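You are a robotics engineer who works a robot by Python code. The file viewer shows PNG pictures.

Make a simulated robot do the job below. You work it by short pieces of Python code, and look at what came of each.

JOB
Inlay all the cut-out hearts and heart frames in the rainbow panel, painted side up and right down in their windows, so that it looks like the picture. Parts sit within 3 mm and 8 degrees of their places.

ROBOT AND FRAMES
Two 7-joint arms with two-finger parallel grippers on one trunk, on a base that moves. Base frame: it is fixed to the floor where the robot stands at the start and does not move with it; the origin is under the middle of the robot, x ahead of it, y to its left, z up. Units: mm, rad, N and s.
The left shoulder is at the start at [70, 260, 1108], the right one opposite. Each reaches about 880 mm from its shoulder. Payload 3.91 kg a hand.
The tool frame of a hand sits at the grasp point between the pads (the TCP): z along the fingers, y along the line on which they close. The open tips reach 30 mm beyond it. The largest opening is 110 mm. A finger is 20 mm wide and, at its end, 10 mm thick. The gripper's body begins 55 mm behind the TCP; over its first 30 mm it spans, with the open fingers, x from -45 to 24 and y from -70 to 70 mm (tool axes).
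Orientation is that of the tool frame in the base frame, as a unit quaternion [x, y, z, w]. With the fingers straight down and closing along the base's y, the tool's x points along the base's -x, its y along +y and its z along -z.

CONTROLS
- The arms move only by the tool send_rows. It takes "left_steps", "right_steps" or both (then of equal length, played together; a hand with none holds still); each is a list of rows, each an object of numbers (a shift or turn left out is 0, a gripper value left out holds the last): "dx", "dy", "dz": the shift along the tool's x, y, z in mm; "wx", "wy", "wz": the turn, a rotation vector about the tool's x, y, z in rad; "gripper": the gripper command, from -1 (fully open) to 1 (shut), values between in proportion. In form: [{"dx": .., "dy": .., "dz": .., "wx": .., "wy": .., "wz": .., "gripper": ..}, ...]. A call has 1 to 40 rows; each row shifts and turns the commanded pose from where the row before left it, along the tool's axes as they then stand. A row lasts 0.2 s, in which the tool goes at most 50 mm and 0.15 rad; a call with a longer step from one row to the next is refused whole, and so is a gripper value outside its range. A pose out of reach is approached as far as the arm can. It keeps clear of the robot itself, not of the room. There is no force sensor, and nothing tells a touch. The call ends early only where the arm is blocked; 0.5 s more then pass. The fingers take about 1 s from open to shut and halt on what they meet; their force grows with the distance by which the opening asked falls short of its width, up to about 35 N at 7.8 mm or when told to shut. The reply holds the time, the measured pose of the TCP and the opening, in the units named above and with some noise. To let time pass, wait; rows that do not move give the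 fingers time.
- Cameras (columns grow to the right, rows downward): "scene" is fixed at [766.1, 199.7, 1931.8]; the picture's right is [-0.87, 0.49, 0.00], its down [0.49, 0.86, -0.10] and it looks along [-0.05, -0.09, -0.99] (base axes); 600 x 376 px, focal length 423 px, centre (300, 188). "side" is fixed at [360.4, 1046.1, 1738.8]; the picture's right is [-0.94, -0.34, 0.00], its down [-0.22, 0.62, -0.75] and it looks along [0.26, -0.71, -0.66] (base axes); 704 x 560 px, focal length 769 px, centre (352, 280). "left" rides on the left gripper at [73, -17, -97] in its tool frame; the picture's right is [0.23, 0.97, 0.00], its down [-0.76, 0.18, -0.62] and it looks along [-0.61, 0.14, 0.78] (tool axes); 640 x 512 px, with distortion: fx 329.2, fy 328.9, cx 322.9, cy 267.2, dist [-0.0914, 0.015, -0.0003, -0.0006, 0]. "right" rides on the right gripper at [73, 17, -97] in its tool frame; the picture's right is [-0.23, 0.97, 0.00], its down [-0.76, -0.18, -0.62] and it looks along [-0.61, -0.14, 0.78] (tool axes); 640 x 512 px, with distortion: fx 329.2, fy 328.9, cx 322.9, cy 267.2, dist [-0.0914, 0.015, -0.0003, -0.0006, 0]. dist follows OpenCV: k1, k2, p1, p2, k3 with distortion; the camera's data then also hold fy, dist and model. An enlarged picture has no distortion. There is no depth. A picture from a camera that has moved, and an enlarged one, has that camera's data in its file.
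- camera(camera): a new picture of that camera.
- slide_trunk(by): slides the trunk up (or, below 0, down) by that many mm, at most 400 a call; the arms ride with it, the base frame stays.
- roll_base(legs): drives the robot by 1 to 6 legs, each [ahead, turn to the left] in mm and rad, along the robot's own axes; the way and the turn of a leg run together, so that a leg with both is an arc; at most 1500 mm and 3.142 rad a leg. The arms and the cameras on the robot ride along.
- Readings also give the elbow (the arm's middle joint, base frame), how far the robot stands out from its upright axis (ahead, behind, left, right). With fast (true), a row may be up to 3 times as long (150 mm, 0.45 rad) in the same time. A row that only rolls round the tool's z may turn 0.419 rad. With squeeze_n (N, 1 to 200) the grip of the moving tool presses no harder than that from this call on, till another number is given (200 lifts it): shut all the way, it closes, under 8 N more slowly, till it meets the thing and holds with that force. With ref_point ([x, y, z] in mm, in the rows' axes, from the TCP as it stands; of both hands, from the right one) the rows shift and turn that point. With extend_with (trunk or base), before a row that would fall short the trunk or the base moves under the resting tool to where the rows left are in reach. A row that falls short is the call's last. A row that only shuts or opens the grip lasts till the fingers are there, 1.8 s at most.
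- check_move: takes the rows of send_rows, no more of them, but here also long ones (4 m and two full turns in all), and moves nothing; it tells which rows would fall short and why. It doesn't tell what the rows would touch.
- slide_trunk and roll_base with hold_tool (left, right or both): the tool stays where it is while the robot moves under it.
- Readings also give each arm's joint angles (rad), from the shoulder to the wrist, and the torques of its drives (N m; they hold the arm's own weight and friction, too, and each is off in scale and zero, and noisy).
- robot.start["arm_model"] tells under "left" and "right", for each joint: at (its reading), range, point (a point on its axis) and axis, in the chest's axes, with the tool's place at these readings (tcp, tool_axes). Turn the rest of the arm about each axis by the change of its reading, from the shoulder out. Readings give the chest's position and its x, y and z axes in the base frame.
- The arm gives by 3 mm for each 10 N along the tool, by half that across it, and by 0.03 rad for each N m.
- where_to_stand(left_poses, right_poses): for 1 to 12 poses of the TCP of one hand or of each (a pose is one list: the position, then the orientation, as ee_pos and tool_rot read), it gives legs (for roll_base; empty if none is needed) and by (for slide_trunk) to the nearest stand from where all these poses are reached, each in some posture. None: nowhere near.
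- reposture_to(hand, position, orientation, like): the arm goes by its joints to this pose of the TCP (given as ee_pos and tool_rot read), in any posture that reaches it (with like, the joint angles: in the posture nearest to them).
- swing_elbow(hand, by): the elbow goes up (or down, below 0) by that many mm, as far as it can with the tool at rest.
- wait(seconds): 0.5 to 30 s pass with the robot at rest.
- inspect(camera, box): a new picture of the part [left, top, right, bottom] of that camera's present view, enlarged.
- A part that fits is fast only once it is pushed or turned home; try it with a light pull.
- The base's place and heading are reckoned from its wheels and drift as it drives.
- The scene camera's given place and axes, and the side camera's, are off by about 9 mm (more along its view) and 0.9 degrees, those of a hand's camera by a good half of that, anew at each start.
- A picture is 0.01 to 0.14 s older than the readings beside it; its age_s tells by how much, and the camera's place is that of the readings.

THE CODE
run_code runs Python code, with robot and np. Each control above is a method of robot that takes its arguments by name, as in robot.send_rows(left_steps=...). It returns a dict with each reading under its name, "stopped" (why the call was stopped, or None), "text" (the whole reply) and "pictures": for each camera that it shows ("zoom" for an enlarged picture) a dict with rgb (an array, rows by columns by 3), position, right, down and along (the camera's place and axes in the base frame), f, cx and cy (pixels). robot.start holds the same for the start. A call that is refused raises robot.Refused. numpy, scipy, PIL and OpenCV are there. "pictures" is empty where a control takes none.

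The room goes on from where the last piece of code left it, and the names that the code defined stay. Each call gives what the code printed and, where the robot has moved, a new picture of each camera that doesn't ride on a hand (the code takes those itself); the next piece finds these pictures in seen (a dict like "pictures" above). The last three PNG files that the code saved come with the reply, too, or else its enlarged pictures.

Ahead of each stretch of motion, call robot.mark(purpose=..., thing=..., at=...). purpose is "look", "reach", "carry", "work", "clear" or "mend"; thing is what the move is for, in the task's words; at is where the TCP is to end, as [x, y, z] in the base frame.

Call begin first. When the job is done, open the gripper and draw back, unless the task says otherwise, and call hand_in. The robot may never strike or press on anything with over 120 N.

Request:
begin()

```text
The code runs in /workdir/runs/start0.
time: 0.0
left_ee_pos: [515.9, 391.3, 1125.0]
left_tool_rot: [0.001, 1.0, 0.001, -0.001]
left_opening: 110.1
left_joint angles: [2.546, 0.574, -2.419, 1.508, -1.459, 0.775, 2.196]
left_joint torques: [16.6, -6.78, 6.36, -6.17, 0.07, 0.02, -0.05]
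left_elbow: [274.3, 449.3, 1365.5]
right_ee_pos: [452.6, -66.6, 1151.3]
right_tool_rot: [0.0, 1.0, 0.0, 0.0]
right_opening: 110.3
right_joint angles: [2.419, 0.14, -1.78, 1.623, -1.459, 0.833, 3.011]
right_joint torques: [21.08, 4.83, 5.35, -4.26, 0.13, 0.12, 0.07]
right_elbow: [326.0, -282.2, 1384.1]
trunk travel left (down, up): [-618.0, 322.0]
robot x, y, heading: [3.7, 1.3, 0.002]
stands out: [570.0, 284.0, 533.0, 345.0]
chest position: [1.0, -0.3, 1108.5]
chest axes: [[1.0, 0.0, -0.0002], [0.0, 1.0, -0.0001], [0.0002, 0.0001, 1.0]]
at 0 s; pictures: scene, side
```

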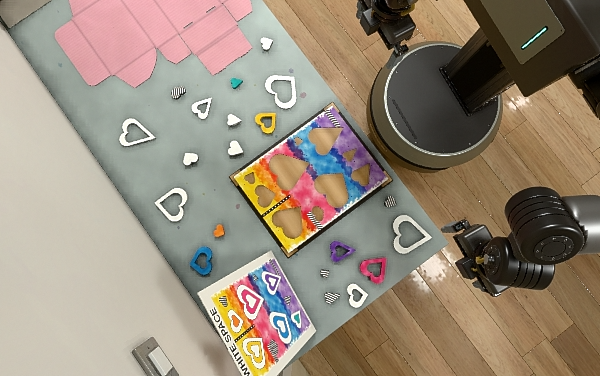

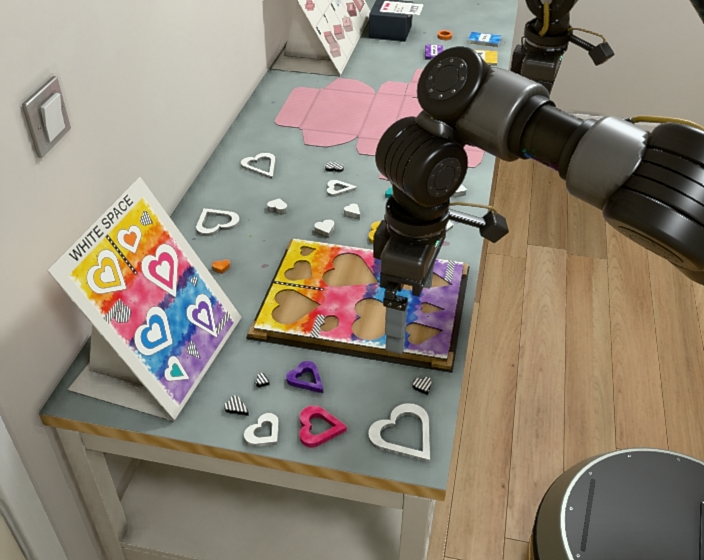

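```python
print(robot.start.keys())
print(robot.start['text'])
print(robot.start['arm_model'])
from PIL import Image
import cv2, os
for k,v in robot.start['pictures'].items():
    print(k,{a:b for a,b in v.items() if a!='rgb'})
def save(im,name):
    Image.fromarray(im).save(name)
r=robot.inspect(camera='side',box=[40,170,250,425]); print(r['text']); p=r['pictures']['zoom']; print(p['rgb'].shape,{a:b for a,b in p.items() if a!='rgb'}); save(p['rgb'],'a.png')
r=robot.inspect(camera='scene',box=[220,95,400,265]); p=r['pictures']['zoom']; print(p['rgb'].shape); save(p['rgb'],'b.png')
r=robot.inspect(camera='scene',box=[190,245,325,376]); p=r['pictures']['zoom']; print(p['rgb'].shape); save(p['rgb'],'c.png')
```

```text
dict_keys(['stopped', 'text', 'time', 'left_ee_pos', 'left_tool_rot', 'left_opening', 'left_joint angles', 'left_joint torques', 'left_elbow', 'right_ee_pos', 'right_tool_rot', 'right_opening', 'right_joint angles', 'right_joint torques', 'right_elbow', 'trunk travel left (down, up)', 'robot x, y, heading', 'stands out', 'chest position', 'chest axes', 'pictures', 'arm_model'])
time: 0.0
left_ee_pos: [515.9, 391.3, 1125.0]
left_tool_rot: [0.001, 1.0, 0.001, -0.001]
left_opening: 110.1
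left_joint angles: [2.546, 0.574, -2.419, 1.508, -1.459, 0.775, 2.196]
left_joint torques: [16.6, -6.78, 6.36, -6.17, 0.07, 0.02, -0.05]
left_elbow: [274.3, 449.3, 1365.5]
right_ee_pos: [452.6, -66.6, 1151.3]
right_tool_rot: [0.0, 1.0, 0.0, 0.0]
right_opening: 110.3
right_joint angles: [2.419, 0.14, -1.78, 1.623, -1.459, 0.833, 3.011]
right_joint torques: [21.08, 4.83, 5.35, -4.26, 0.13, 0.12, 0.07]
right_elbow: [326.0, -282.2, 1384.1]
trunk travel left (down, up): [-618.0, 322.0]
robot x, y, heading: [3.7, 1.3, 0.002]
stands out: [570.0, 284.0, 533.0, 345.0]
chest position: [1.0, -0.3, 1108.5]
chest axes: [[1.0, 0.0, -0.0002], [0.0, 1.0, -0.0001], [0.0002, 0.0001, 1.0]]
{'left': {'at': [2.54609, 0.57474, -2.41955, 1.50779, -1.45997, 0.77562, 2.19545], 'range': [[-1.15192, 2.96706], [-0.40143, 2.56563], [-2.56563, 2.56563], [0.03491, 2.51327], [-1.46608, 1.46608], [-2.00713, 2.00713], [-3.00197, 3.00197]], 'point': [[69.8, 187.6, 0.1], [69.8, 260.0, 0.1], [123.2, 321.7, 79.0], [273.4, 448.5, 259.3], [483.8, 345.8, 262.6], [515.7, 389.9, 207.4], [515.7, 390.0, 152.4]], 'axis': [[0.0, -1.0, -0.0001], [-0.828, -0.0001, 0.5607], [-0.4707, -0.5435, -0.6951], [0.3185, 0.63, -0.7083], [-0.418, -0.5773, -0.7014], [-0.8103, 0.586, 0.0006], [-0.0006, -0.0019, 1.0]], 'slides': [False, False, False, False, False, False, False], 'tcp': [515.8, 390.3, 17.4], 'tool_axes': [[-1.0, 0.0014, -0.0006], [0.0014, 1.0, 0.0019], [0.0006, 0.0019, -1.0]]}, 'right': {'at': [2.41868, 0.13998, -1.78041, 1.62351, -1.45997, 0.83252, 3.00999], 'range': [[-1.15192, 2.96706], [-0.40143, 2.56563], [-2.56563, 2.56563], [0.03491, 2.51327], [-1.46608, 1.46608], [-2.00713, 2.00713], [-3.00197, 3.00197]], 'point': [[69.8, -187.9, 0.1], [69.8, -260.3, 0.1], [144.2, -276.1, 84.3], [325.3, -283.1, 280.0], [395.1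, -59.6, 285.7], [451.9, -67.2, 233.5], [451.9, -67.2, 178.5]], 'axis': [[0.0, -1.0, -0.0001], [0.7499, 0.0001, -0.6615], [0.655, -0.1396, 0.7426], [-0.7143, 0.206, 0.6688], [0.6671, -0.0883, 0.7397], [0.1311, 0.9914, 0.0001], [0.0001, 0.0001, -1.0]], 'slides': [False, False, False, False, False, False, False], 'tcp': [451.9, -67.1, 43.5], 'tool_axes': [[-1.0, -0.0001, -0.0001], [-0.0001, 1.0, 0.0001], [0.0001, 0.0001, -1.0]]}}
scene {'position': array([ 766.1,  199.7, 1931.8]), 'right': array([-0.8697,  0.4937,  0.    ]), 'down': array([ 0.4909,  0.8649, -0.1047]), 'along': array([-0.0517, -0.0911, -0.9945]), 'f': 423.3, 'cx': 300.0, 'cy': 188.0, 'age_s': 0.081}
right {'position': array([ 379.2,  -48.3, 1247.6]), 'right': array([ 2.280e-01,  9.737e-01, -4.000e-04]), 'down': array([ 0.7621, -0.1782,  0.6225]), 'along': array([ 0.606 , -0.1421, -0.7827]), 'f': 329.2, 'cx': 322.9, 'cy': 267.2, 'fy': 328.9, 'dist': array([-0.0914,  0.015 , -0.0003, -0.0006,  0.    ]), 'model': 'radial', 'age_s': 0.106}
left {'position': array([ 445.4,  373.2, 1221.4]), 'right': array([-0.2254,  0.9743,  0.0024]), 'down': array([0.7625, 0.1749, 0.623 ]), 'along': array([ 0.6065,  0.1422, -0.7823]), 'f': 329.2, 'cx': 322.9, 'cy': 267.2, 'fy': 328.9, 'dist': array([-0.0914,  0.015 , -0.0003, -0.0006,  0.    ]), 'model': 'radial', 'age_s': 0.082}
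side {'position': array([ 360.4, 1046.1, 1738.8]), 'right': array([-0.9408, -0.3389,  0.    ]), 'down': array([-0.2224,  0.6175, -0.7544]), 'along': array([ 0.2557, -0.7098, -0.6564]), 'f': 769.3, 'cx': 352.0, 'cy': 280.0, 'age_s': 0.087}
2.20 times; it has an f, cx and cy of its own
(560, 704, 3) {'position': array([ 360.4, 1046.1, 1738.8]), 'right': array([-0.9408, -0.3389,  0.    ]), 'down': array([-0.2224,  0.6175, -0.7544]), 'along': array([ 0.2557, -0.7098, -0.6564]), 'f': 1689.4, 'cx': 773.0, 'cy': 241.6, 'age_s': 0.087}
(376, 600, 3)
(376, 600, 3)
at 0 s; pictures: a.png, b.png, c.png
```

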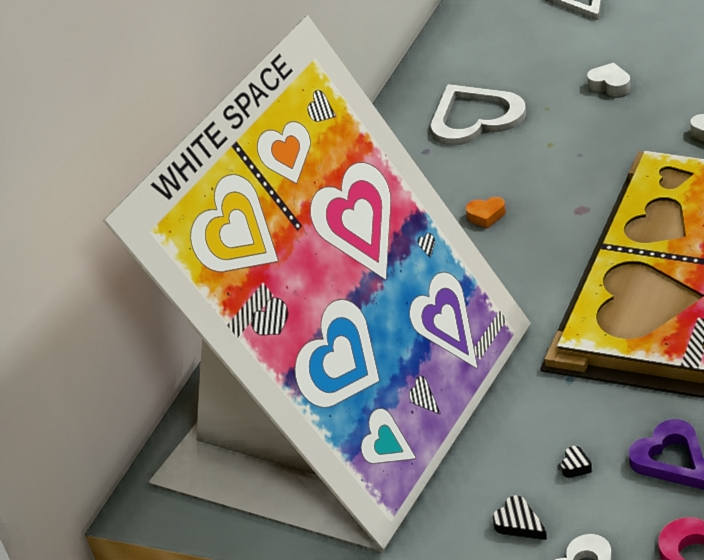

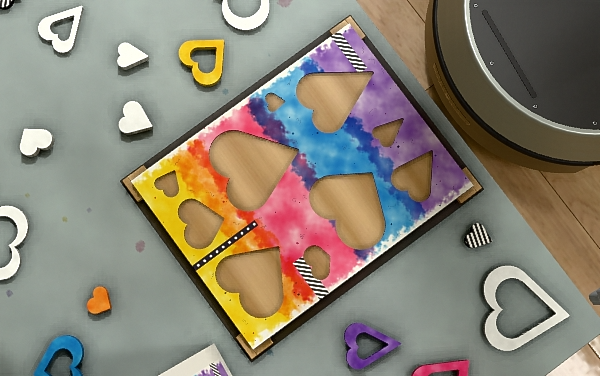

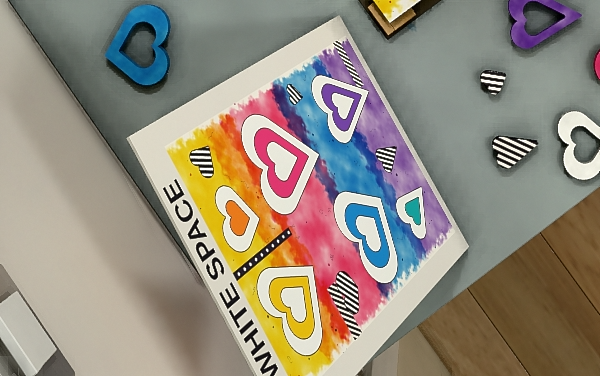

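```python
import pickle, time
def mosaic(cam, box, z=6):
    W,H={'scene':(600,376),'side':(704,560)}[cam]
    base=robot.start['pictures'][cam]
    tw,th=W/z,H/z
    x0,y0,x1,y1=box
    out=np.zeros((int((y1-y0)*z),int((x1-x0)*z),3),np.float32); wt=np.zeros(out.shape[:2],np.float32)
    f=base['f']*z; cx=(base['cx']-x0)*z; cy=(base['cy']-y0)*z
    nx=int(np.ceil((x1-x0-tw)/(tw*0.94)))+1; ny=int(np.ceil((y1-y0-th)/(th*0.94)))+1
    for yy in np.linspace(y0,y1-th,max(ny,1)):
        for xx in np.linspace(x0,x1-tw,max(nx,1)):
            b=[int(round(xx)),int(round(yy)),int(round(xx+tw)),int(round(yy+th))]
            p=robot.inspect(camera=cam,box=b)['pictures']['zoom']
            s=f/p['f']
            # pixel centres: continuous coords u = idx+0.5
            M=np.array([[s,0,cx-s*p['cx']+0.5*s-0.5],[0,s,cy-s*p['cy']+0.5*s-0.5]])
            w=np.ones(p['rgb'].shape[:2],np.float32); w[:2]=w[-2:]=0; w[:,:2]=0; w[:,-2:]=0
            ww=cv2.warpAffine(w,M,out.shape[1::-1])
            out+=cv2.warpAffine(p['rgb'].astype(np.float32),M,out.shape[1::-1],flags=cv2.INTER_CUBIC)*ww[...,None]; wt+=ww
    out=(out/np.maximum(wt,1e-6)[...,None]).clip(0,255).astype(np.uint8)
    return dict(rgb=out,position=base['position'],right=base['right'],down=base['down'],along=base['along'],f=f,cx=cx,cy=cy)
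t=time.time()
MS=mosaic('scene',[100,0,520,376]); print(time.time()-t, MS['rgb'].shape)
save(MS['rgb'],'ms.png')
L0=robot.camera(camera='left')['pictures']['left']; R0=robot.camera(camera='right')['pictures']['right']
save(L0['rgb'],'l0.png'); save(R0['rgb'],'r0.png')
```

```text
44.310378313064575 (2256, 2520, 3)
at 0 s; pictures: l0.png, r0.png
```

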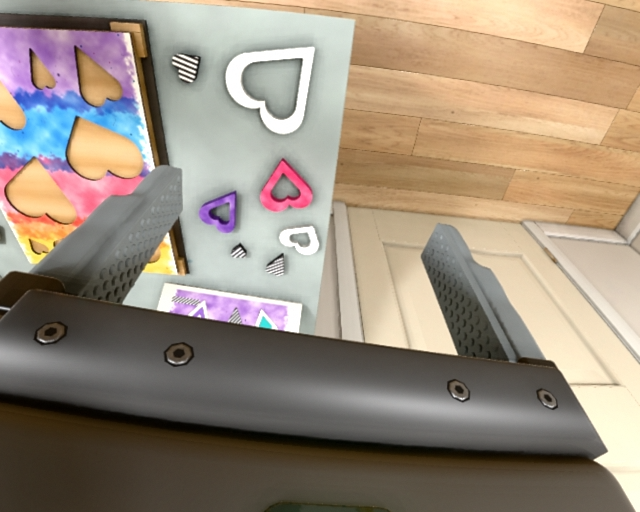

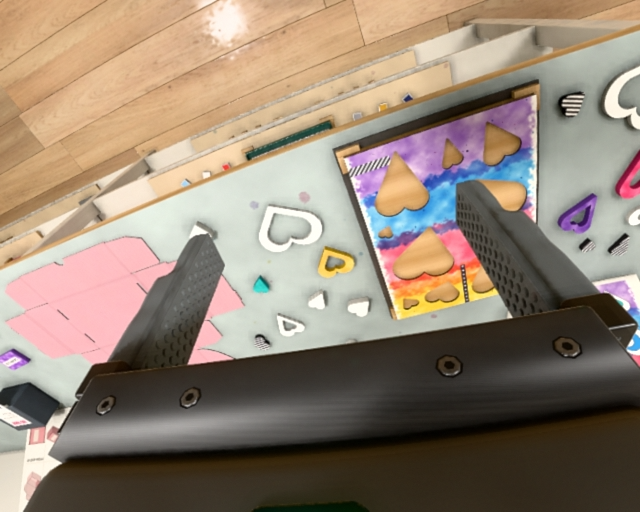

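View /workdir/runs/start0/ms.png

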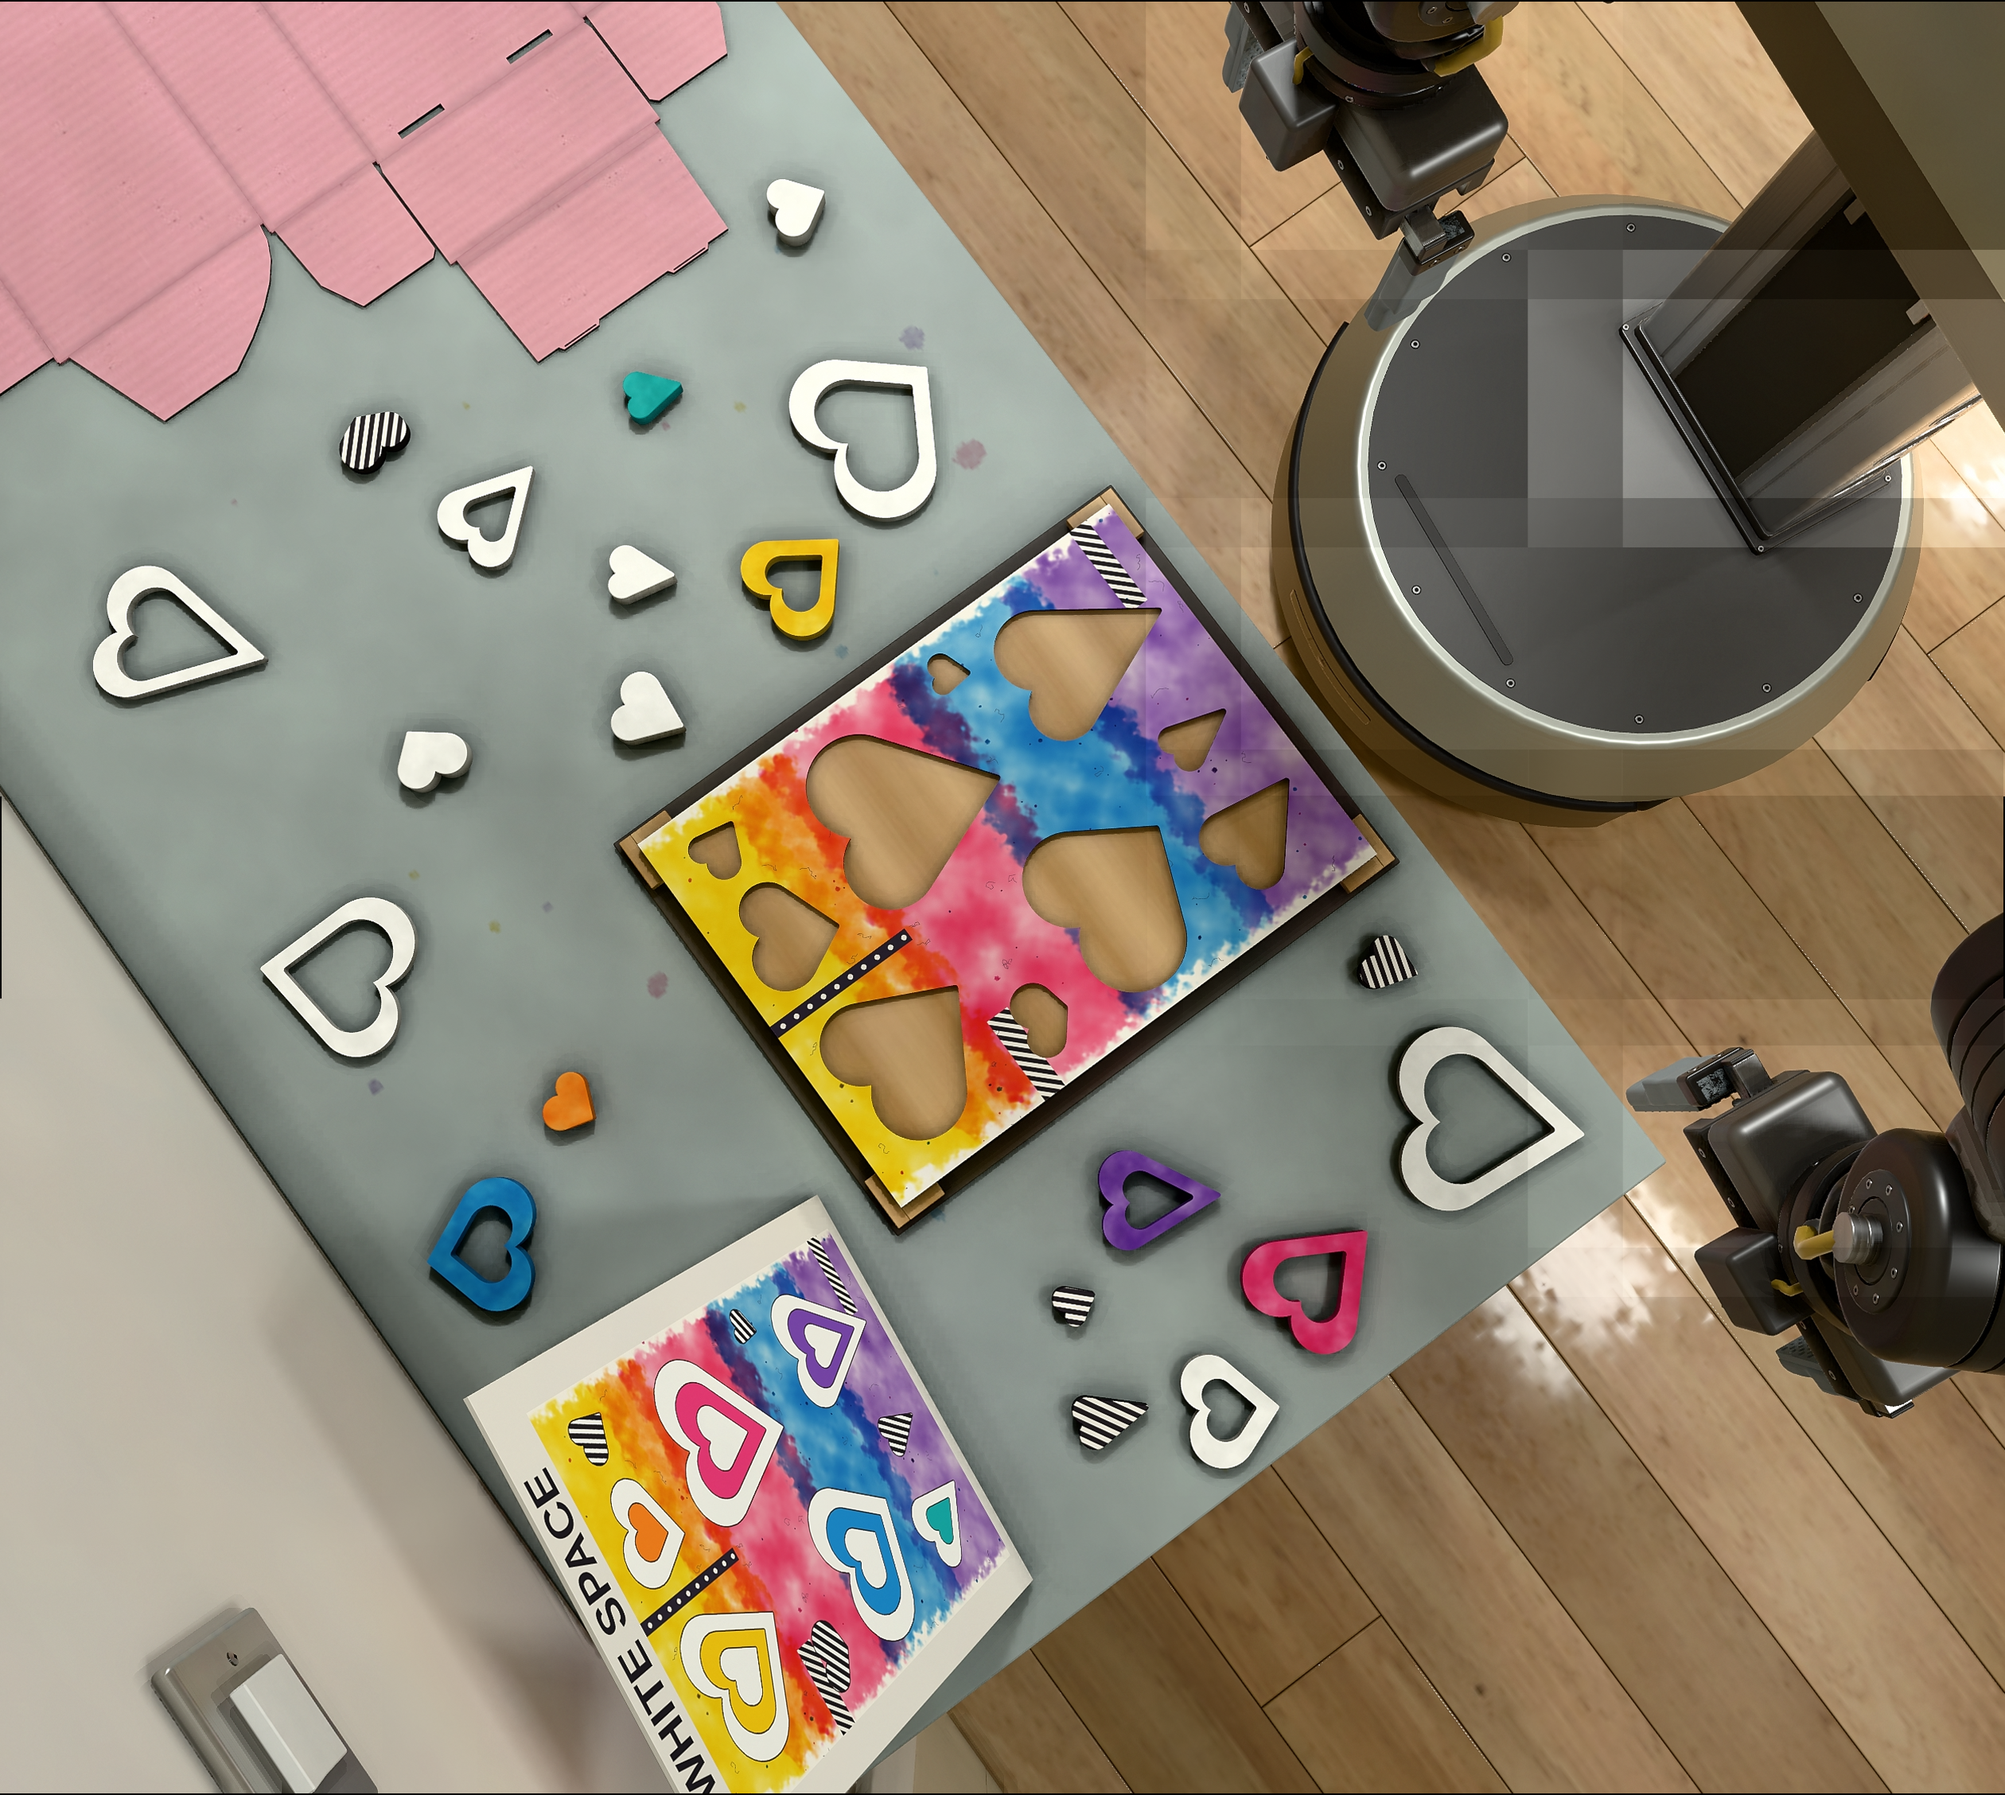

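```python
t=time.time()
MD=mosaic('side',[40,130,510,500]); print(time.time()-t, MD['rgb'].shape)
save(MD['rgb'],'md.png')
pickle.dump((MS,MD,L0,R0),open('m0.pkl','wb'))
```

```text
40.99473690986633 (2220, 2820, 3)
at 0 s; pictures: 064_zoom.png, 065_zoom.png, 066_zoom.png
```

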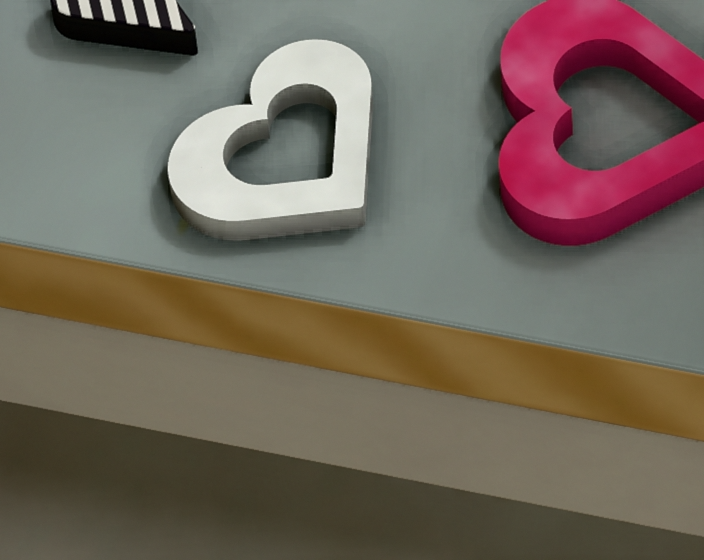

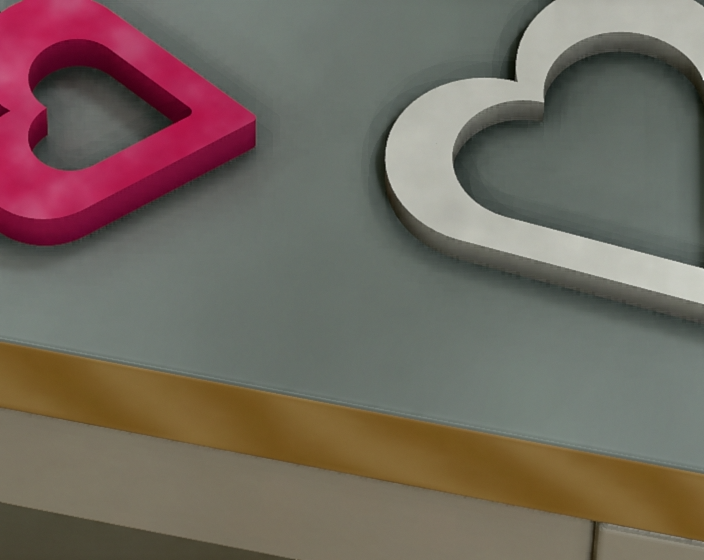

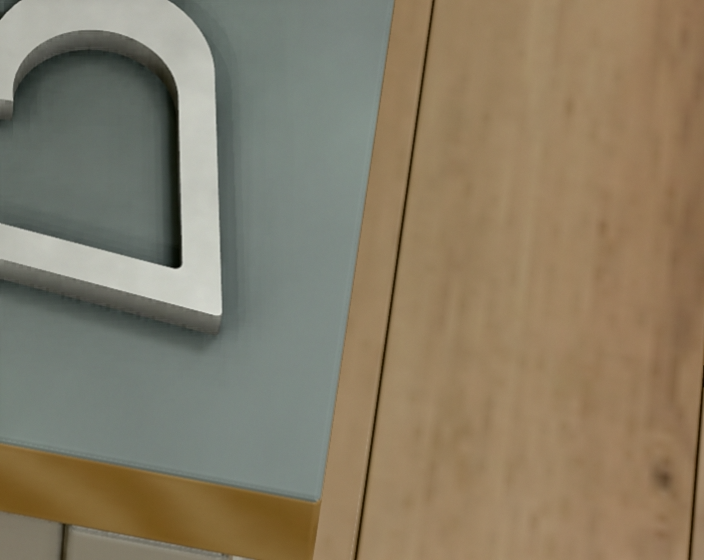

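View /workdir/runs/start0/md.png

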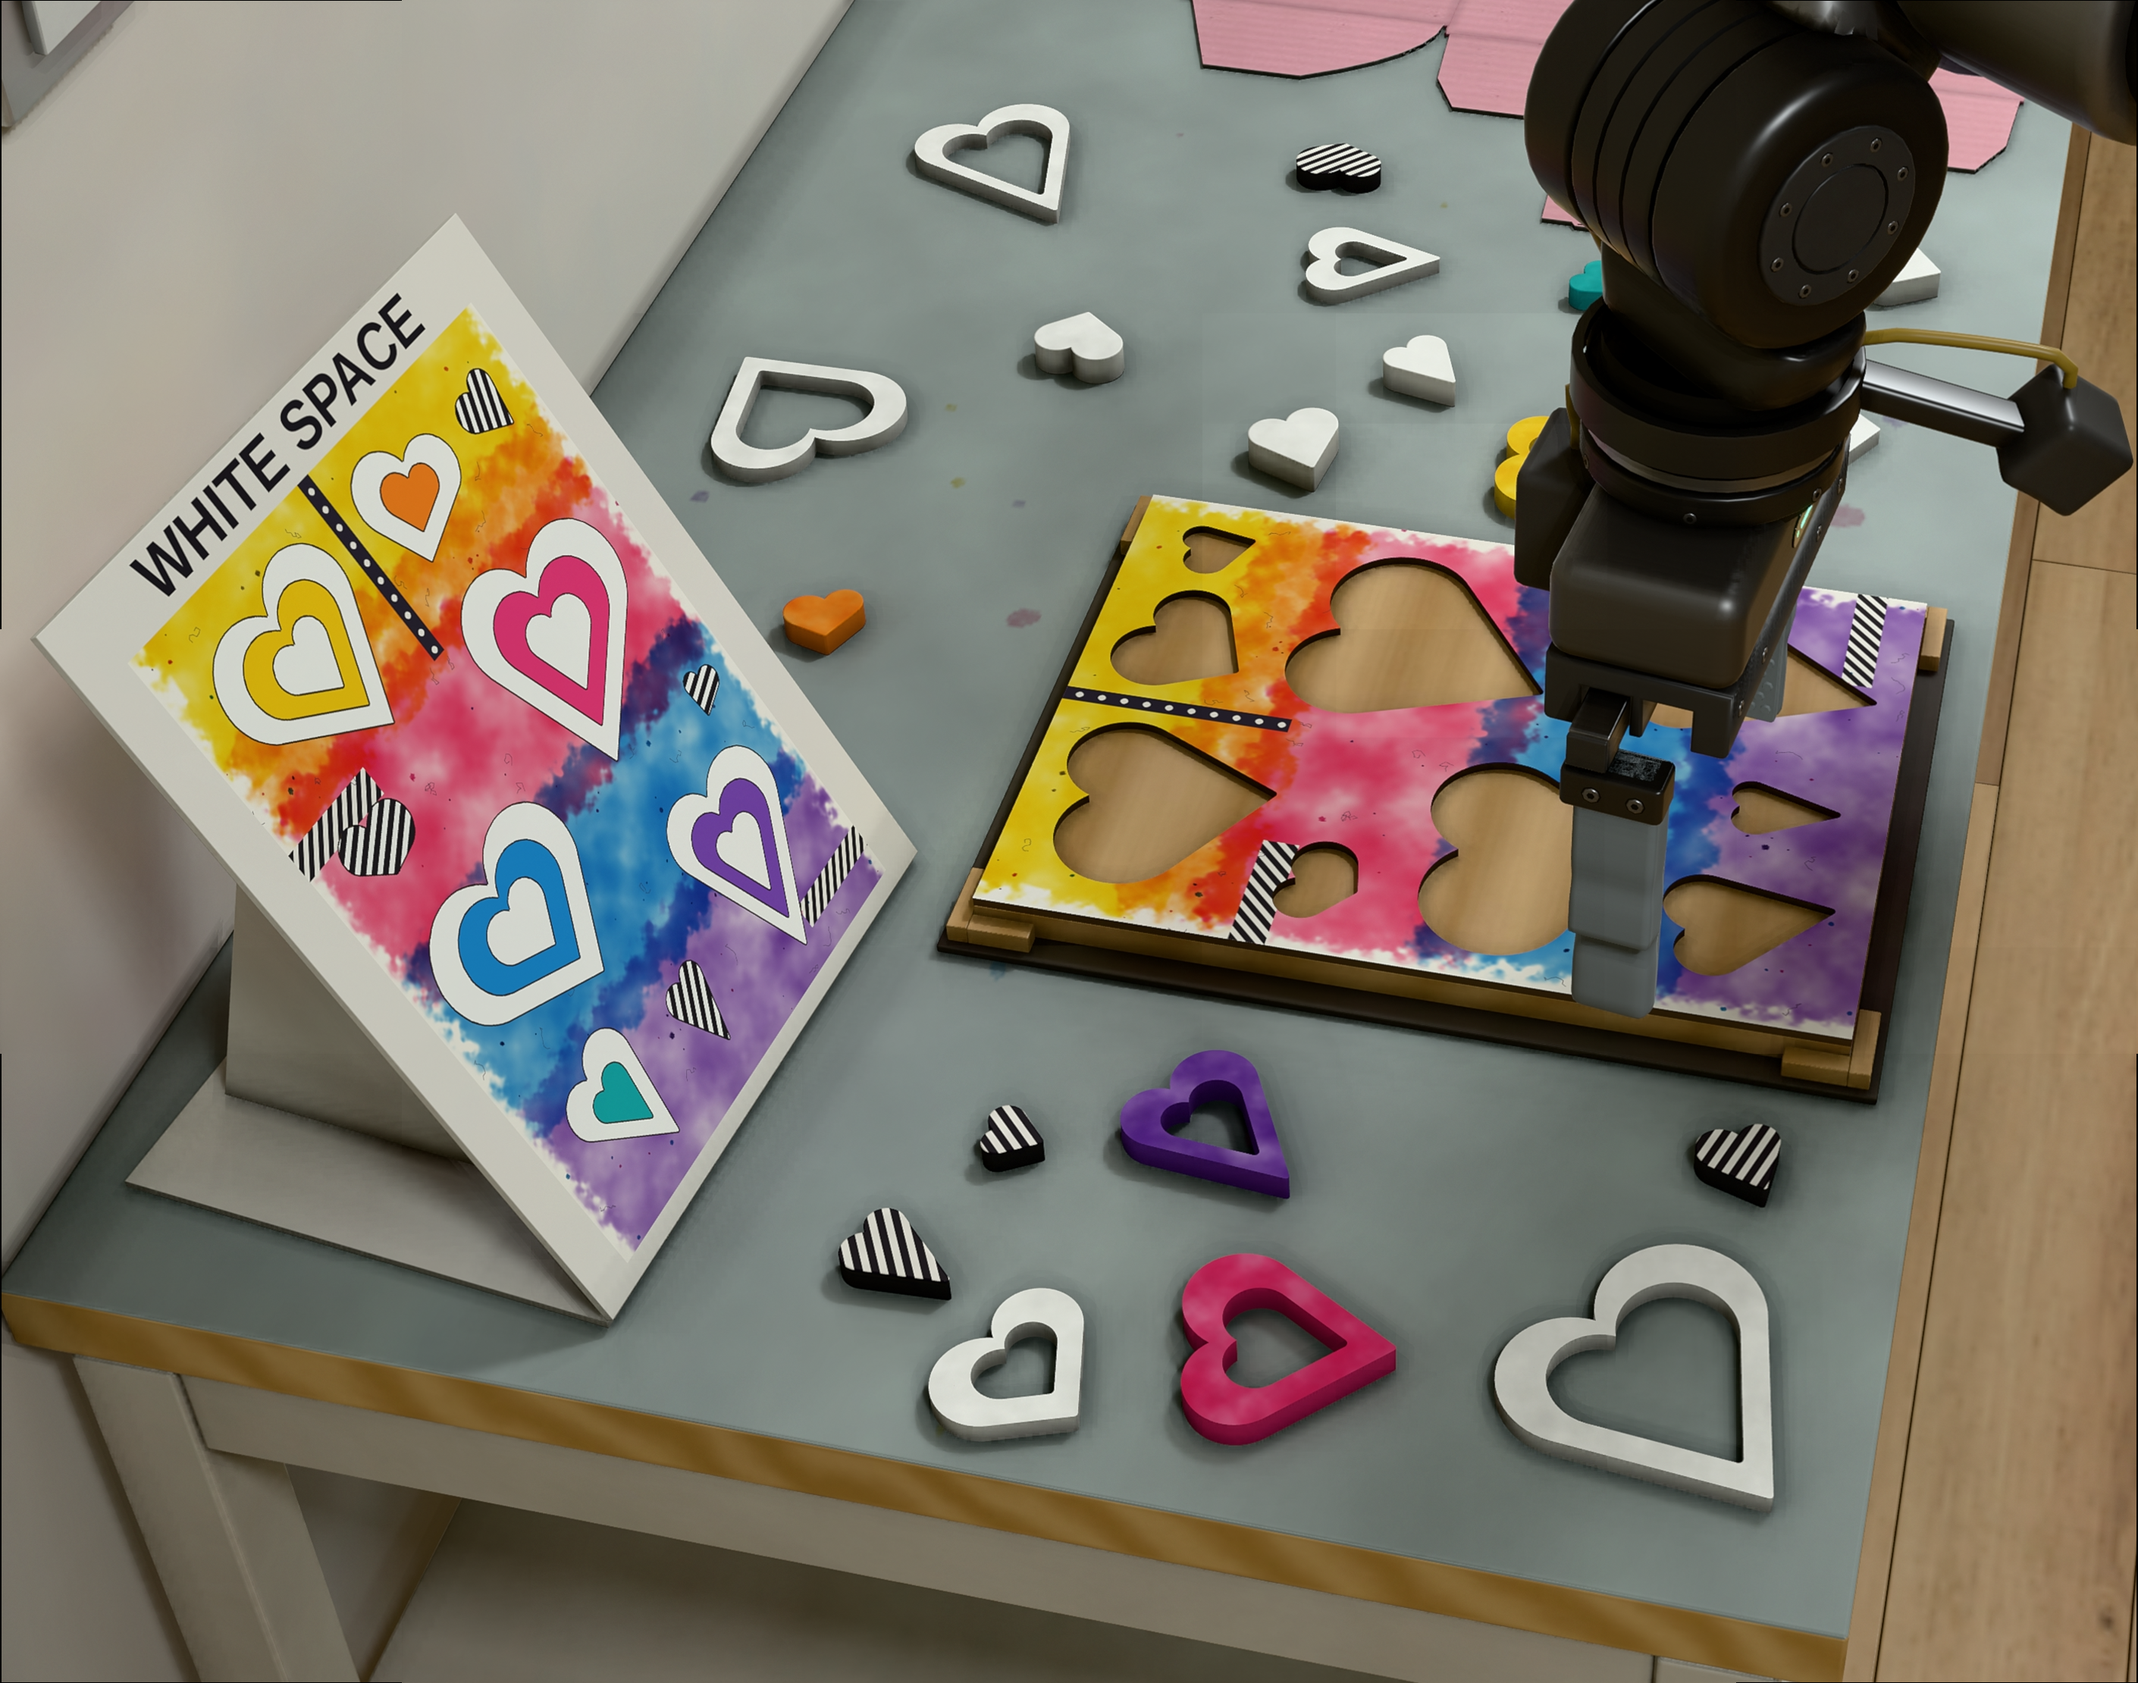

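```python
def zoom(cam,box):
    return robot.inspect(camera=cam,box=[int(b) for b in box])['pictures']['zoom']
def info(p): return {a:b for a,b in p.items() if a!='rgb'}
ZL=zoom('left',[0,10,340,282]); ZR=zoom('right',[320,70,600,330])
print(info(ZL),info(ZR))
ZL2=zoom('left',[0,15,190,230]); ZR2=zoom('right',[220,170,400,360])
save(ZL['rgb'],'a.png'); save(ZR['rgb'],'b.png')
r=robot.camera(camera='left'); print(r.keys()); print(r['text'])
import scipy; print(scipy.__version__, cv2.__version__, os.cpu_count())
try:
    import shapely; print(shapely.__version__)
except Exception as e: print(e)
try:
    import skimage; print(skimage.__version__)
except Exception as e: print(e)
try:
    import matplotlib; print(matplotlib.__version__)
except Exception as e: print(e)
```

```text
{'position': array([ 445.4,  373.2, 1221.4]), 'right': array([-0.2254,  0.9743,  0.0024]), 'down': array([0.7625, 0.1749, 0.623 ]), 'along': array([ 0.6065,  0.1422, -0.7823]), 'f': 545.0, 'cx': 608.9, 'cy': 484.9, 'age_s': 0.082} {'position': array([ 379.2,  -48.3, 1247.6]), 'right': array([ 2.280e-01,  9.737e-01, -4.000e-04]), 'down': array([ 0.7621, -0.1782,  0.6225]), 'along': array([ 0.606 , -0.1421, -0.7827]), 'f': 590.5, 'cx': 47.7, 'cy': 390.7, 'age_s': 0.106}
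dict_keys(['stopped', 'text', 'taken', 'pictures'])
taken
1.16.1 4.12.0 2
No module named 'shapely'
No module named 'skimage'
No module named 'matplotlib'
at 0 s; pictures: a.png, b.png
```

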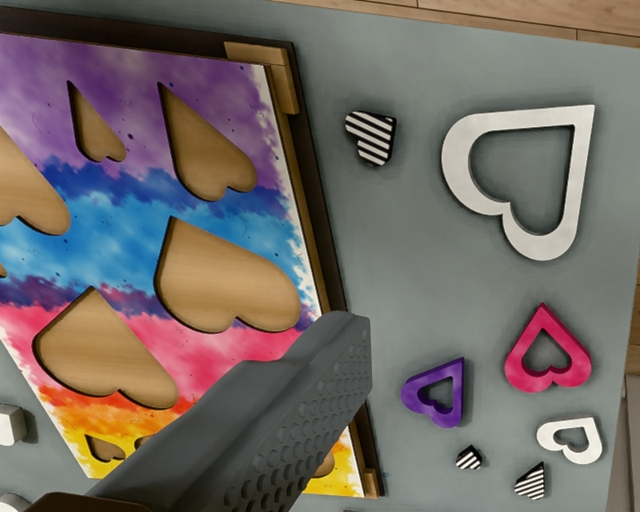

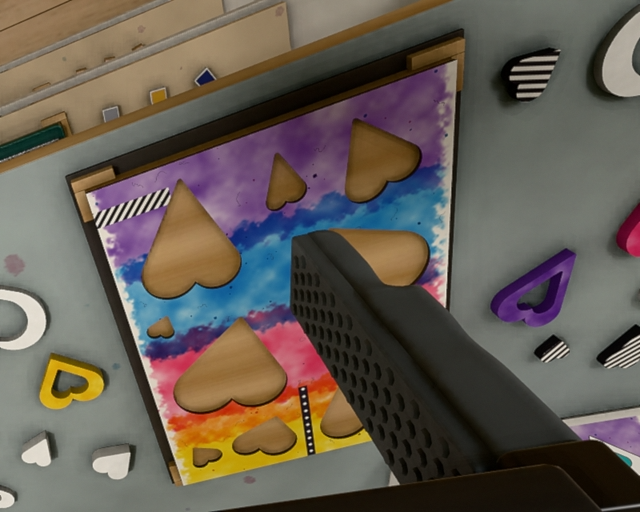

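```python
from scipy.spatial.transform import Rotation as Rot
from scipy.optimize import least_squares
from scipy import ndimage as ndi
def Rcam(p):
    R=np.stack([p['right'],p['down'],p['along']],1).astype(float)
    U,_,Vt=np.linalg.svd(R); return U@Vt
# continuous pixel coordinates: pixel idx i covers [i,i+1)
def rays(p,uv):
    uv=np.atleast_2d(uv).astype(float)
    d=np.c_[(uv[:,0]-p['cx'])/p['f'],(uv[:,1]-p['cy'])/p['f'],np.ones(len(uv))]
    return d@Rcam(p).T
def proj(p,X):
    q=(np.atleast_2d(X)-p['position'])@Rcam(p)
    return np.c_[p['cx']+p['f']*q[:,0]/q[:,2],p['cy']+p['f']*q[:,1]/q[:,2]]
def onplane(p,uv,z):
    d=rays(p,uv); t=(z-p['position'][2])/d[:,2]
    return p['position']+d*t[:,None]
def tri(obs):
    A=np.zeros((3,3)); b=np.zeros(3)
    for p,uv in obs:
        d=rays(p,uv)[0]; d/=np.linalg.norm(d); M=np.eye(3)-np.outer(d,d); A+=M; b+=M@p['position']
    X=np.linalg.solve(A,b)
    return X,[np.round(proj(p,X)[0]-uv,1) for p,uv in obs]
np.set_printoptions(precision=3,suppress=True,linewidth=160)
s1,s2=2520/2033,2820/2170
for n,a,b in [('yR',(647,857),(1171,502)),('yL',(914,1224),(987,912)),('pR',(1126,511),(1956,613)),('pL',(1396,868),(1882,1054)),('table',(1689,1179),(1875,1665)),('Wtip',(1607,1150),(1800,1521)),('pinktip',(1387,1247),(1416,1369)),('wh',(694,737),(1334,473)),('stain',(666,998),(1039,627)),('far',(271,668),(1073,213))]:
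    print(n,*tri([(MS,np.array(a)*s1),(MD,np.array(b)*s2)]))
print(tri([(ZL,np.array([264,66])),(ZR,np.array([457,60]))]))
print(tri([(ZL,np.array([264,66])),(ZR,np.array([457,60])),(MS,np.array((1396,868))*s1),(MD,np.array((1882,1054))*s2)]))
```

```text
yR [851.438  -8.169 836.077] [array([-8.7, 12.5]), array([20.8, -1.7])]
yL [821.958 233.312 832.16 ] [array([-7.6, 11.6]), array([21.2, -1. ])]
pR [530.671 -46.571 837.899] [array([-7.5, 10.3]), array([17.8, -4.5])]
pL [500.488 194.744 835.206] [array([-5. ,  6.5]), array([12.9, -2.6])]
table [443.272 418.8   811.417] [array([-4.5,  5.7]), array([13.4, -2.2])]
Wtip [476.835 382.27  820.757] [array([-5.4,  7. ]), array([15.7, -2.6])]
pinktip [607.625 368.486 822.937] [array([-6.6,  9.5]), array([20. , -2.4])]
wh [797.6   -54.26  832.138] [array([-8.2, 11.7]), array([19.3, -2.4])]
stain [881.165  60.925 814.54 ] [array([-8.6, 12.4]), array([21.2, -1.2])]
far [ 982.494 -202.683  827.948] [array([-10.6,  14.7]), array([22.4, -1.4])]
(array([499.382, 184.368, 831.686]), [array([-0.7,  7.4]), array([ 1.5, -6.8])])
(array([500.061, 188.709, 830.249]), [array([ 8.7, 10.9]), array([ 7.5, -7.8]), array([-13.5,  -4.6]), array([18.5, -5. ])])
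at 0 s; pictures: none, as the robot has not moved
```

```python
def ortho(p,z,x0,x1,y0,y1,res,ret_valid=False):
    # rows: x decreasing from x1 ; cols: y decreasing from y1  (as the robot sees it from above)
    nr=int(round((x1-x0)/res)); nc=int(round((y1-y0)/res))
    R=Rcam(p); K=np.array([[p['f'],0,p['cx']-0.5],[0,p['f'],p['cy']-0.5],[0,0,1]])
    A=np.array([[0,-res,x1-res/2],[-res,0,y1-res/2],[0,0,z]])-np.outer(p['position'],[0,0,1])
    H=K@R.T@A
    im=p['rgb']
    # antialias
    c=np.array([(x0+x1)/2,(y0+y1)/2,z]); sc=res/(np.linalg.norm(c-p['position'])/p['f'])
    if sc>1.5: im=cv2.GaussianBlur(im,(0,0),0.35*sc)
    o=cv2.warpPerspective(im,H,(nc,nr),flags=cv2.INTER_CUBIC|cv2.WARP_INVERSE_MAP)
    if ret_valid:
        v=cv2.warpPerspective(np.ones(im.shape[:2],np.uint8),H,(nc,nr),flags=cv2.INTER_NEAREST|cv2.WARP_INVERSE_MAP)
        return o,v>0
    return o
def o2w(cr,x1,y1,res):  # (col,row) index -> x,y
    cr=np.atleast_2d(cr); return np.c_[x1-(cr[:,1]+.5)*res,y1-(cr[:,0]+.5)*res]
def w2o(xy,x1,y1,res):
    xy=np.atleast_2d(xy); return np.c_[(y1-xy[:,1])/res-.5,(x1-xy[:,0])/res-.5]
ZL3=zoom('left',[0,130,190,282]); ZR3=zoom('right',[330,80,550,256]); ZR4=zoom('right',[350,190,530,334])
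B=(480,880,-70,260)
ims=[ortho(p,832,*B,0.8) for p in (MS,MD,ZL,ZR)]
save(np.hstack(ims),'a.png')
```

```text
at 0 s; pictures: a.png
```

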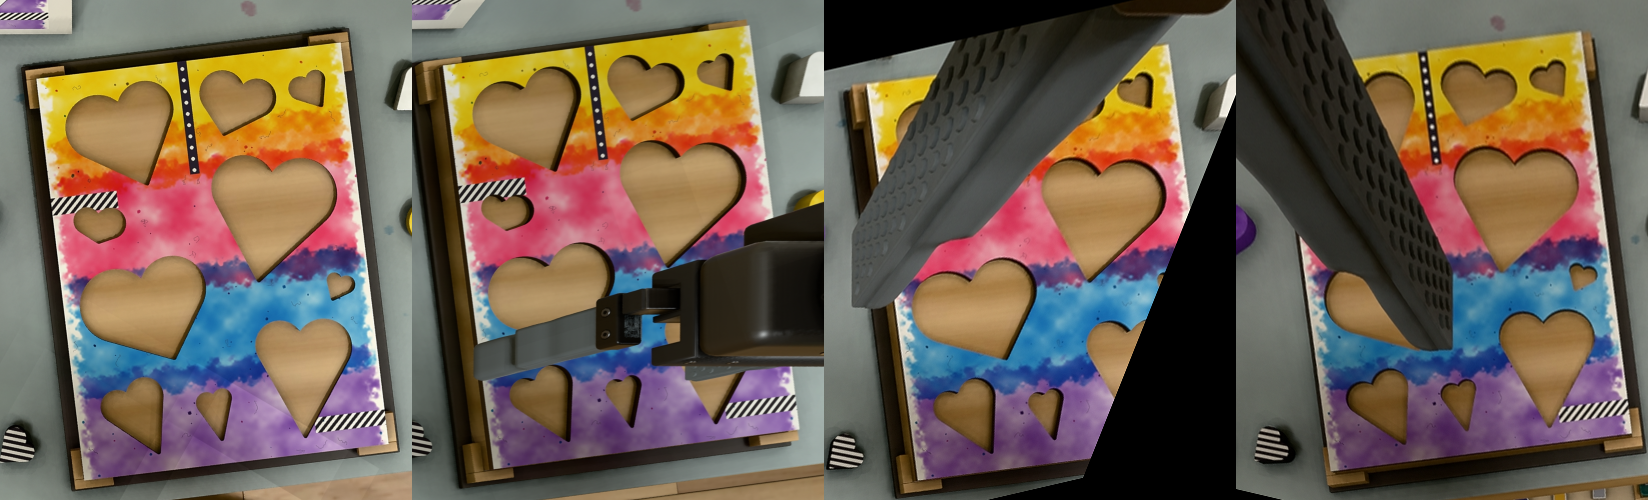

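```python
RES=0.4; ZP=832.0
ref=ortho(MS,ZP,*B,RES)
hsv=cv2.cvtColor(ref,cv2.COLOR_RGB2HSV).astype(int)
wood=((hsv[...,0]>=12)&(hsv[...,0]<=22)&(hsv[...,1]>80)&(hsv[...,1]<175)&(hsv[...,2]<205)).astype(np.uint8)
wood=cv2.morphologyEx(wood,cv2.MORPH_OPEN,np.ones((7,7),np.uint8))
lab,n=ndi.label(wood)
seeds={'Y':(120,125),'O':(237,100),'s1':(308,90),'P':(272,210),'s2':(100,225),'B':(140,305),'s3':(340,286),'V':(303,370),'s4':(214,410),'T':(133,410)}
wmask={}
for k,(c,r_) in seeds.items():
    m=ndi.binary_fill_holes(lab==lab[r_*2,c*2]); wmask[k]=m; print(k,m.sum()*RES*RES,end='; ')
pm=np.zeros(ref.shape[:2],np.uint8)
cv2.fillPoly(pm,[np.array([(38,78),(340,42),(387,443),(84,480)])*2],1)
pm=cv2.erode(pm,np.ones((7,7),np.uint8))
allw=np.any(list(wmask.values()),0)
pm[ndi.distance_transform_edt(~allw)<9]=0
v=ref.copy(); v[pm==0]//=3
save(v,'a.png')
```

```text
Y 4431.52; O 1919.2; s1 507.5200000000001; P 6152.0; s2 796.48; B 5565.280000000001; s3 268.48; V 4173.120000000001; s4 594.5600000000001; T 1479.8400000000001;
at 0 s; pictures: a.png
```

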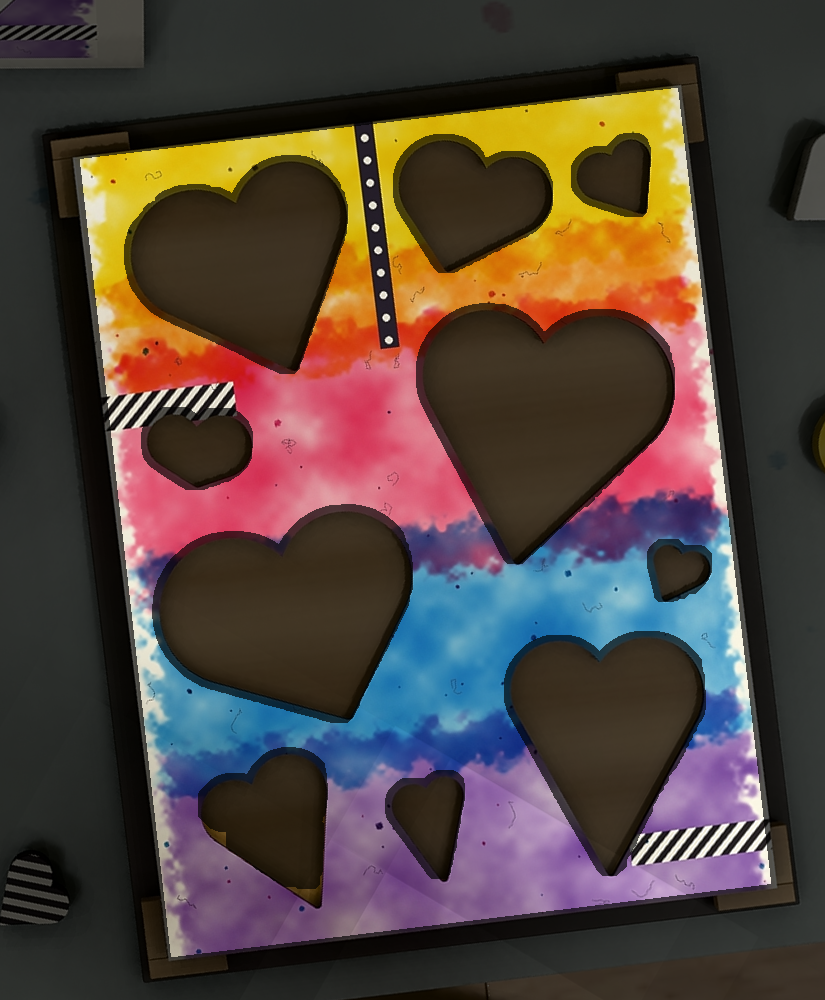

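```python
pm[ndi.binary_dilation(cv2.fillPoly(np.zeros_like(pm),[np.array([(198,820),(320,912),(328,810)])],1)>0,iterations=3)]=0
def feat(im,s1=0.9,s2=7):
    a=np.sqrt(im.astype(np.float32)+8)
    return cv2.GaussianBlur(a,(0,0),s1)-cv2.GaussianBlur(a,(0,0),s2)
def featm(im,m,s1=0.9,s2=7):
    a=np.sqrt(im.astype(np.float32)+8); m=m.astype(np.float32)[...,None]
    lo=cv2.GaussianBlur(a*m,(0,0),s2)/np.maximum(cv2.GaussianBlur(m,(0,0),s2)[...,None],1e-3)
    return (cv2.GaussianBlur(a,(0,0),s1)-lo)*m
def subpix(c):
    i,j=np.unravel_index(np.argmax(c),c.shape)
    if i in(0,c.shape[0]-1) or j in(0,c.shape[1]-1): return None
    w=c[i-1:i+2,j-1:j+2].astype(float)
    g=np.array([(w[1,2]-w[1,0])/2,(w[2,1]-w[0,1])/2])
    H=np.array([[w[1,2]+w[1,0]-2*w[1,1],(w[2,2]+w[0,0]-w[0,2]-w[2,0])/4],[0,w[2,1]+w[0,1]-2*w[1,1]]]); H[1,0]=H[0,1]
    ev=np.linalg.eigvalsh(H)
    if ev[1]>-1e-4: return None
    d=-np.linalg.solve(H,g)
    if np.abs(d).max()>1: return None
    return np.array([j+d[0],i+d[1]]),c[i,j],-ev[1]
def pick_patches(ref,pm,h=14,step=14):
    F=featm(ref,pm); pts=[]
    gx=cv2.Sobel(F,cv2.CV_32F,1,0); gy=cv2.Sobel(F,cv2.CV_32F,0,1)
    k=(2*h+1,)*2
    a=cv2.blur((gx*gx).sum(2),k); b=cv2.blur((gx*gy).sum(2),k); c=cv2.blur((gy*gy).sum(2),k)
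    e=(a+c)/2-np.sqrt(((a-c)/2)**2+b*b)
    ok=cv2.erode(pm,np.ones(k,np.uint8))>0
    e[~ok]=0
    for r_ in range(0,e.shape[0],step):
        for c_ in range(0,e.shape[1],step):
            w=e[r_:r_+step,c_:c_+step]
            if w.max()>0.08:
                i,j=np.unravel_index(np.argmax(w),w.shape); pts.append((c_+j,r_+i))
    return np.array(pts)
PP=pick_patches(ref,pm,12,16); print(len(PP))
def match(p,ref,PP,z,Bx,search=6,h=12,thr=0.8,blur=0.9):
    o,val=ortho(p,z,*Bx,RES,True)
    a=np.sqrt(o.astype(np.float32)+8); a=cv2.GaussianBlur(a,(0,0),0.9)
    rf=cv2.GaussianBlur(np.sqrt(ref.astype(np.float32)+8),(0,0),blur)
    out=[]
    for n,(c,r_) in enumerate(PP):
        s=h+search
        if r_-s<0 or c-s<0 or r_+s>=o.shape[0] or c+s>=o.shape[1]: continue
        if not val[r_-h:r_+h+1,c-h:c+h+1].all(): continue
        cc=cv2.matchTemplate(a[r_-s:r_+s+1,c-s:c+s+1],rf[r_-h:r_+h+1,c-h:c+h+1],cv2.TM_CCOEFF_NORMED)
        q=subpix(cc)
        if q is None or q[1]<thr: continue
        out.append((n,c+q[0][0]-search,r_+q[0][1]-search,q[1]))
    if not out: return np.zeros(0,int),np.zeros((0,2))
    out=np.array(out); idx=out[:,0].astype(int)
    xy=o2w(out[:,1:3],Bx[1],Bx[3],RES)
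    return idx,proj(p,np.c_[xy,np.full(len(xy),z)])
def withpose(p,pos,R):
    q=dict(p); q['position']=np.array(pos,float); q['right'],q['down'],q['along']=R[:,0].copy(),R[:,1].copy(),R[:,2].copy(); return q
def bump(p,d):
    return withpose(p,p['position']+d[:3],Rot.from_rotvec(d[3:6]).as_matrix()@Rcam(p))
def pnp(p,X,uv,prior=(20,0.03),fs=0.3):
    def f(d):
        q=bump(p,d); return np.r_[(onplane(q,uv,X[:,2])[:,:2]-X[:,:2]).ravel(),d[:3]/prior[0]*fs,d[3:]/prior[1]*fs]
    s=least_squares(f,np.zeros(6),loss='soft_l1',f_scale=fs,x_scale=[1,1,1,.002,.002,.002])
    q=bump(p,s.x); e=np.linalg.norm(onplane(q,uv,X[:,2])[:,:2]-X[:,:2],axis=1)
    return q,e
def localize(p,ref,PP,z,Bx,first=45,verbose=True):
    XP=np.c_[o2w(PP,Bx[1],Bx[3],RES),np.full(len(PP),z)]
    q=p
    for it,search in enumerate((first,6,3)):
        idx,uv=match(q,ref,PP,z,Bx,search)
        if len(idx)<8: return None
        if it==0:
            xy=onplane(q,uv,z)[:,:2]
            M,inl=cv2.estimateAffine2D(xy.astype(np.float32),XP[idx,:2].astype(np.float32),ransacReprojThreshold=1.2)
            k=inl.ravel()>0; idx,uv=idx[k],uv[k]
        q,e=pnp(q,XP[idx],uv)
        k=e<max(0.25,3*np.median(e)); idx,uv=idx[k],uv[k]
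        q,e=pnp(q,XP[idx],uv)
    if verbose: print(len(idx),'med',np.median(e).round(3),'dpos',q['position']-p['position'],'drot deg',np.degrees(Rot.from_matrix(Rcam(q)@Rcam(p).T).as_rotvec()))
    return q,idx,uv
loc={}
for k,p in dict(MD=MD,ZL=ZL,ZL2=ZL2,ZL3=ZL3,ZR=ZR,ZR3=ZR3,ZR4=ZR4).items():
    print(k,end=' '); loc[k]=localize(p,ref,PP,ZP,B)
```

```text
883
MD 596 med 0.038 dpos [ 4.422 -5.766 -1.35 ] drot deg [ 0.106  0.269 -0.584]
ZL 447 med 0.069 dpos [-0.359  7.715  4.265] drot deg [ 0.283 -0.189 -0.42 ]
ZL2 430 med 0.051 dpos [-0.458  7.541  4.377] drot deg [ 0.309 -0.202 -0.413]
ZL3 276 med 0.04 dpos [-0.248  7.629  4.378] drot deg [ 0.3   -0.181 -0.423]
ZR 571 med 0.073 dpos [-5.965  8.362  6.211] drot deg [-0.199  0.583 -0.425]
ZR3 426 med 0.042 dpos [-6.148  8.437  6.092] drot deg [-0.204  0.554 -0.425]
ZR4 390 med 0.04 dpos [-5.932  8.262  5.947] drot deg [-0.178  0.567 -0.419]
at 0 s; pictures: none, as the robot has not moved
```

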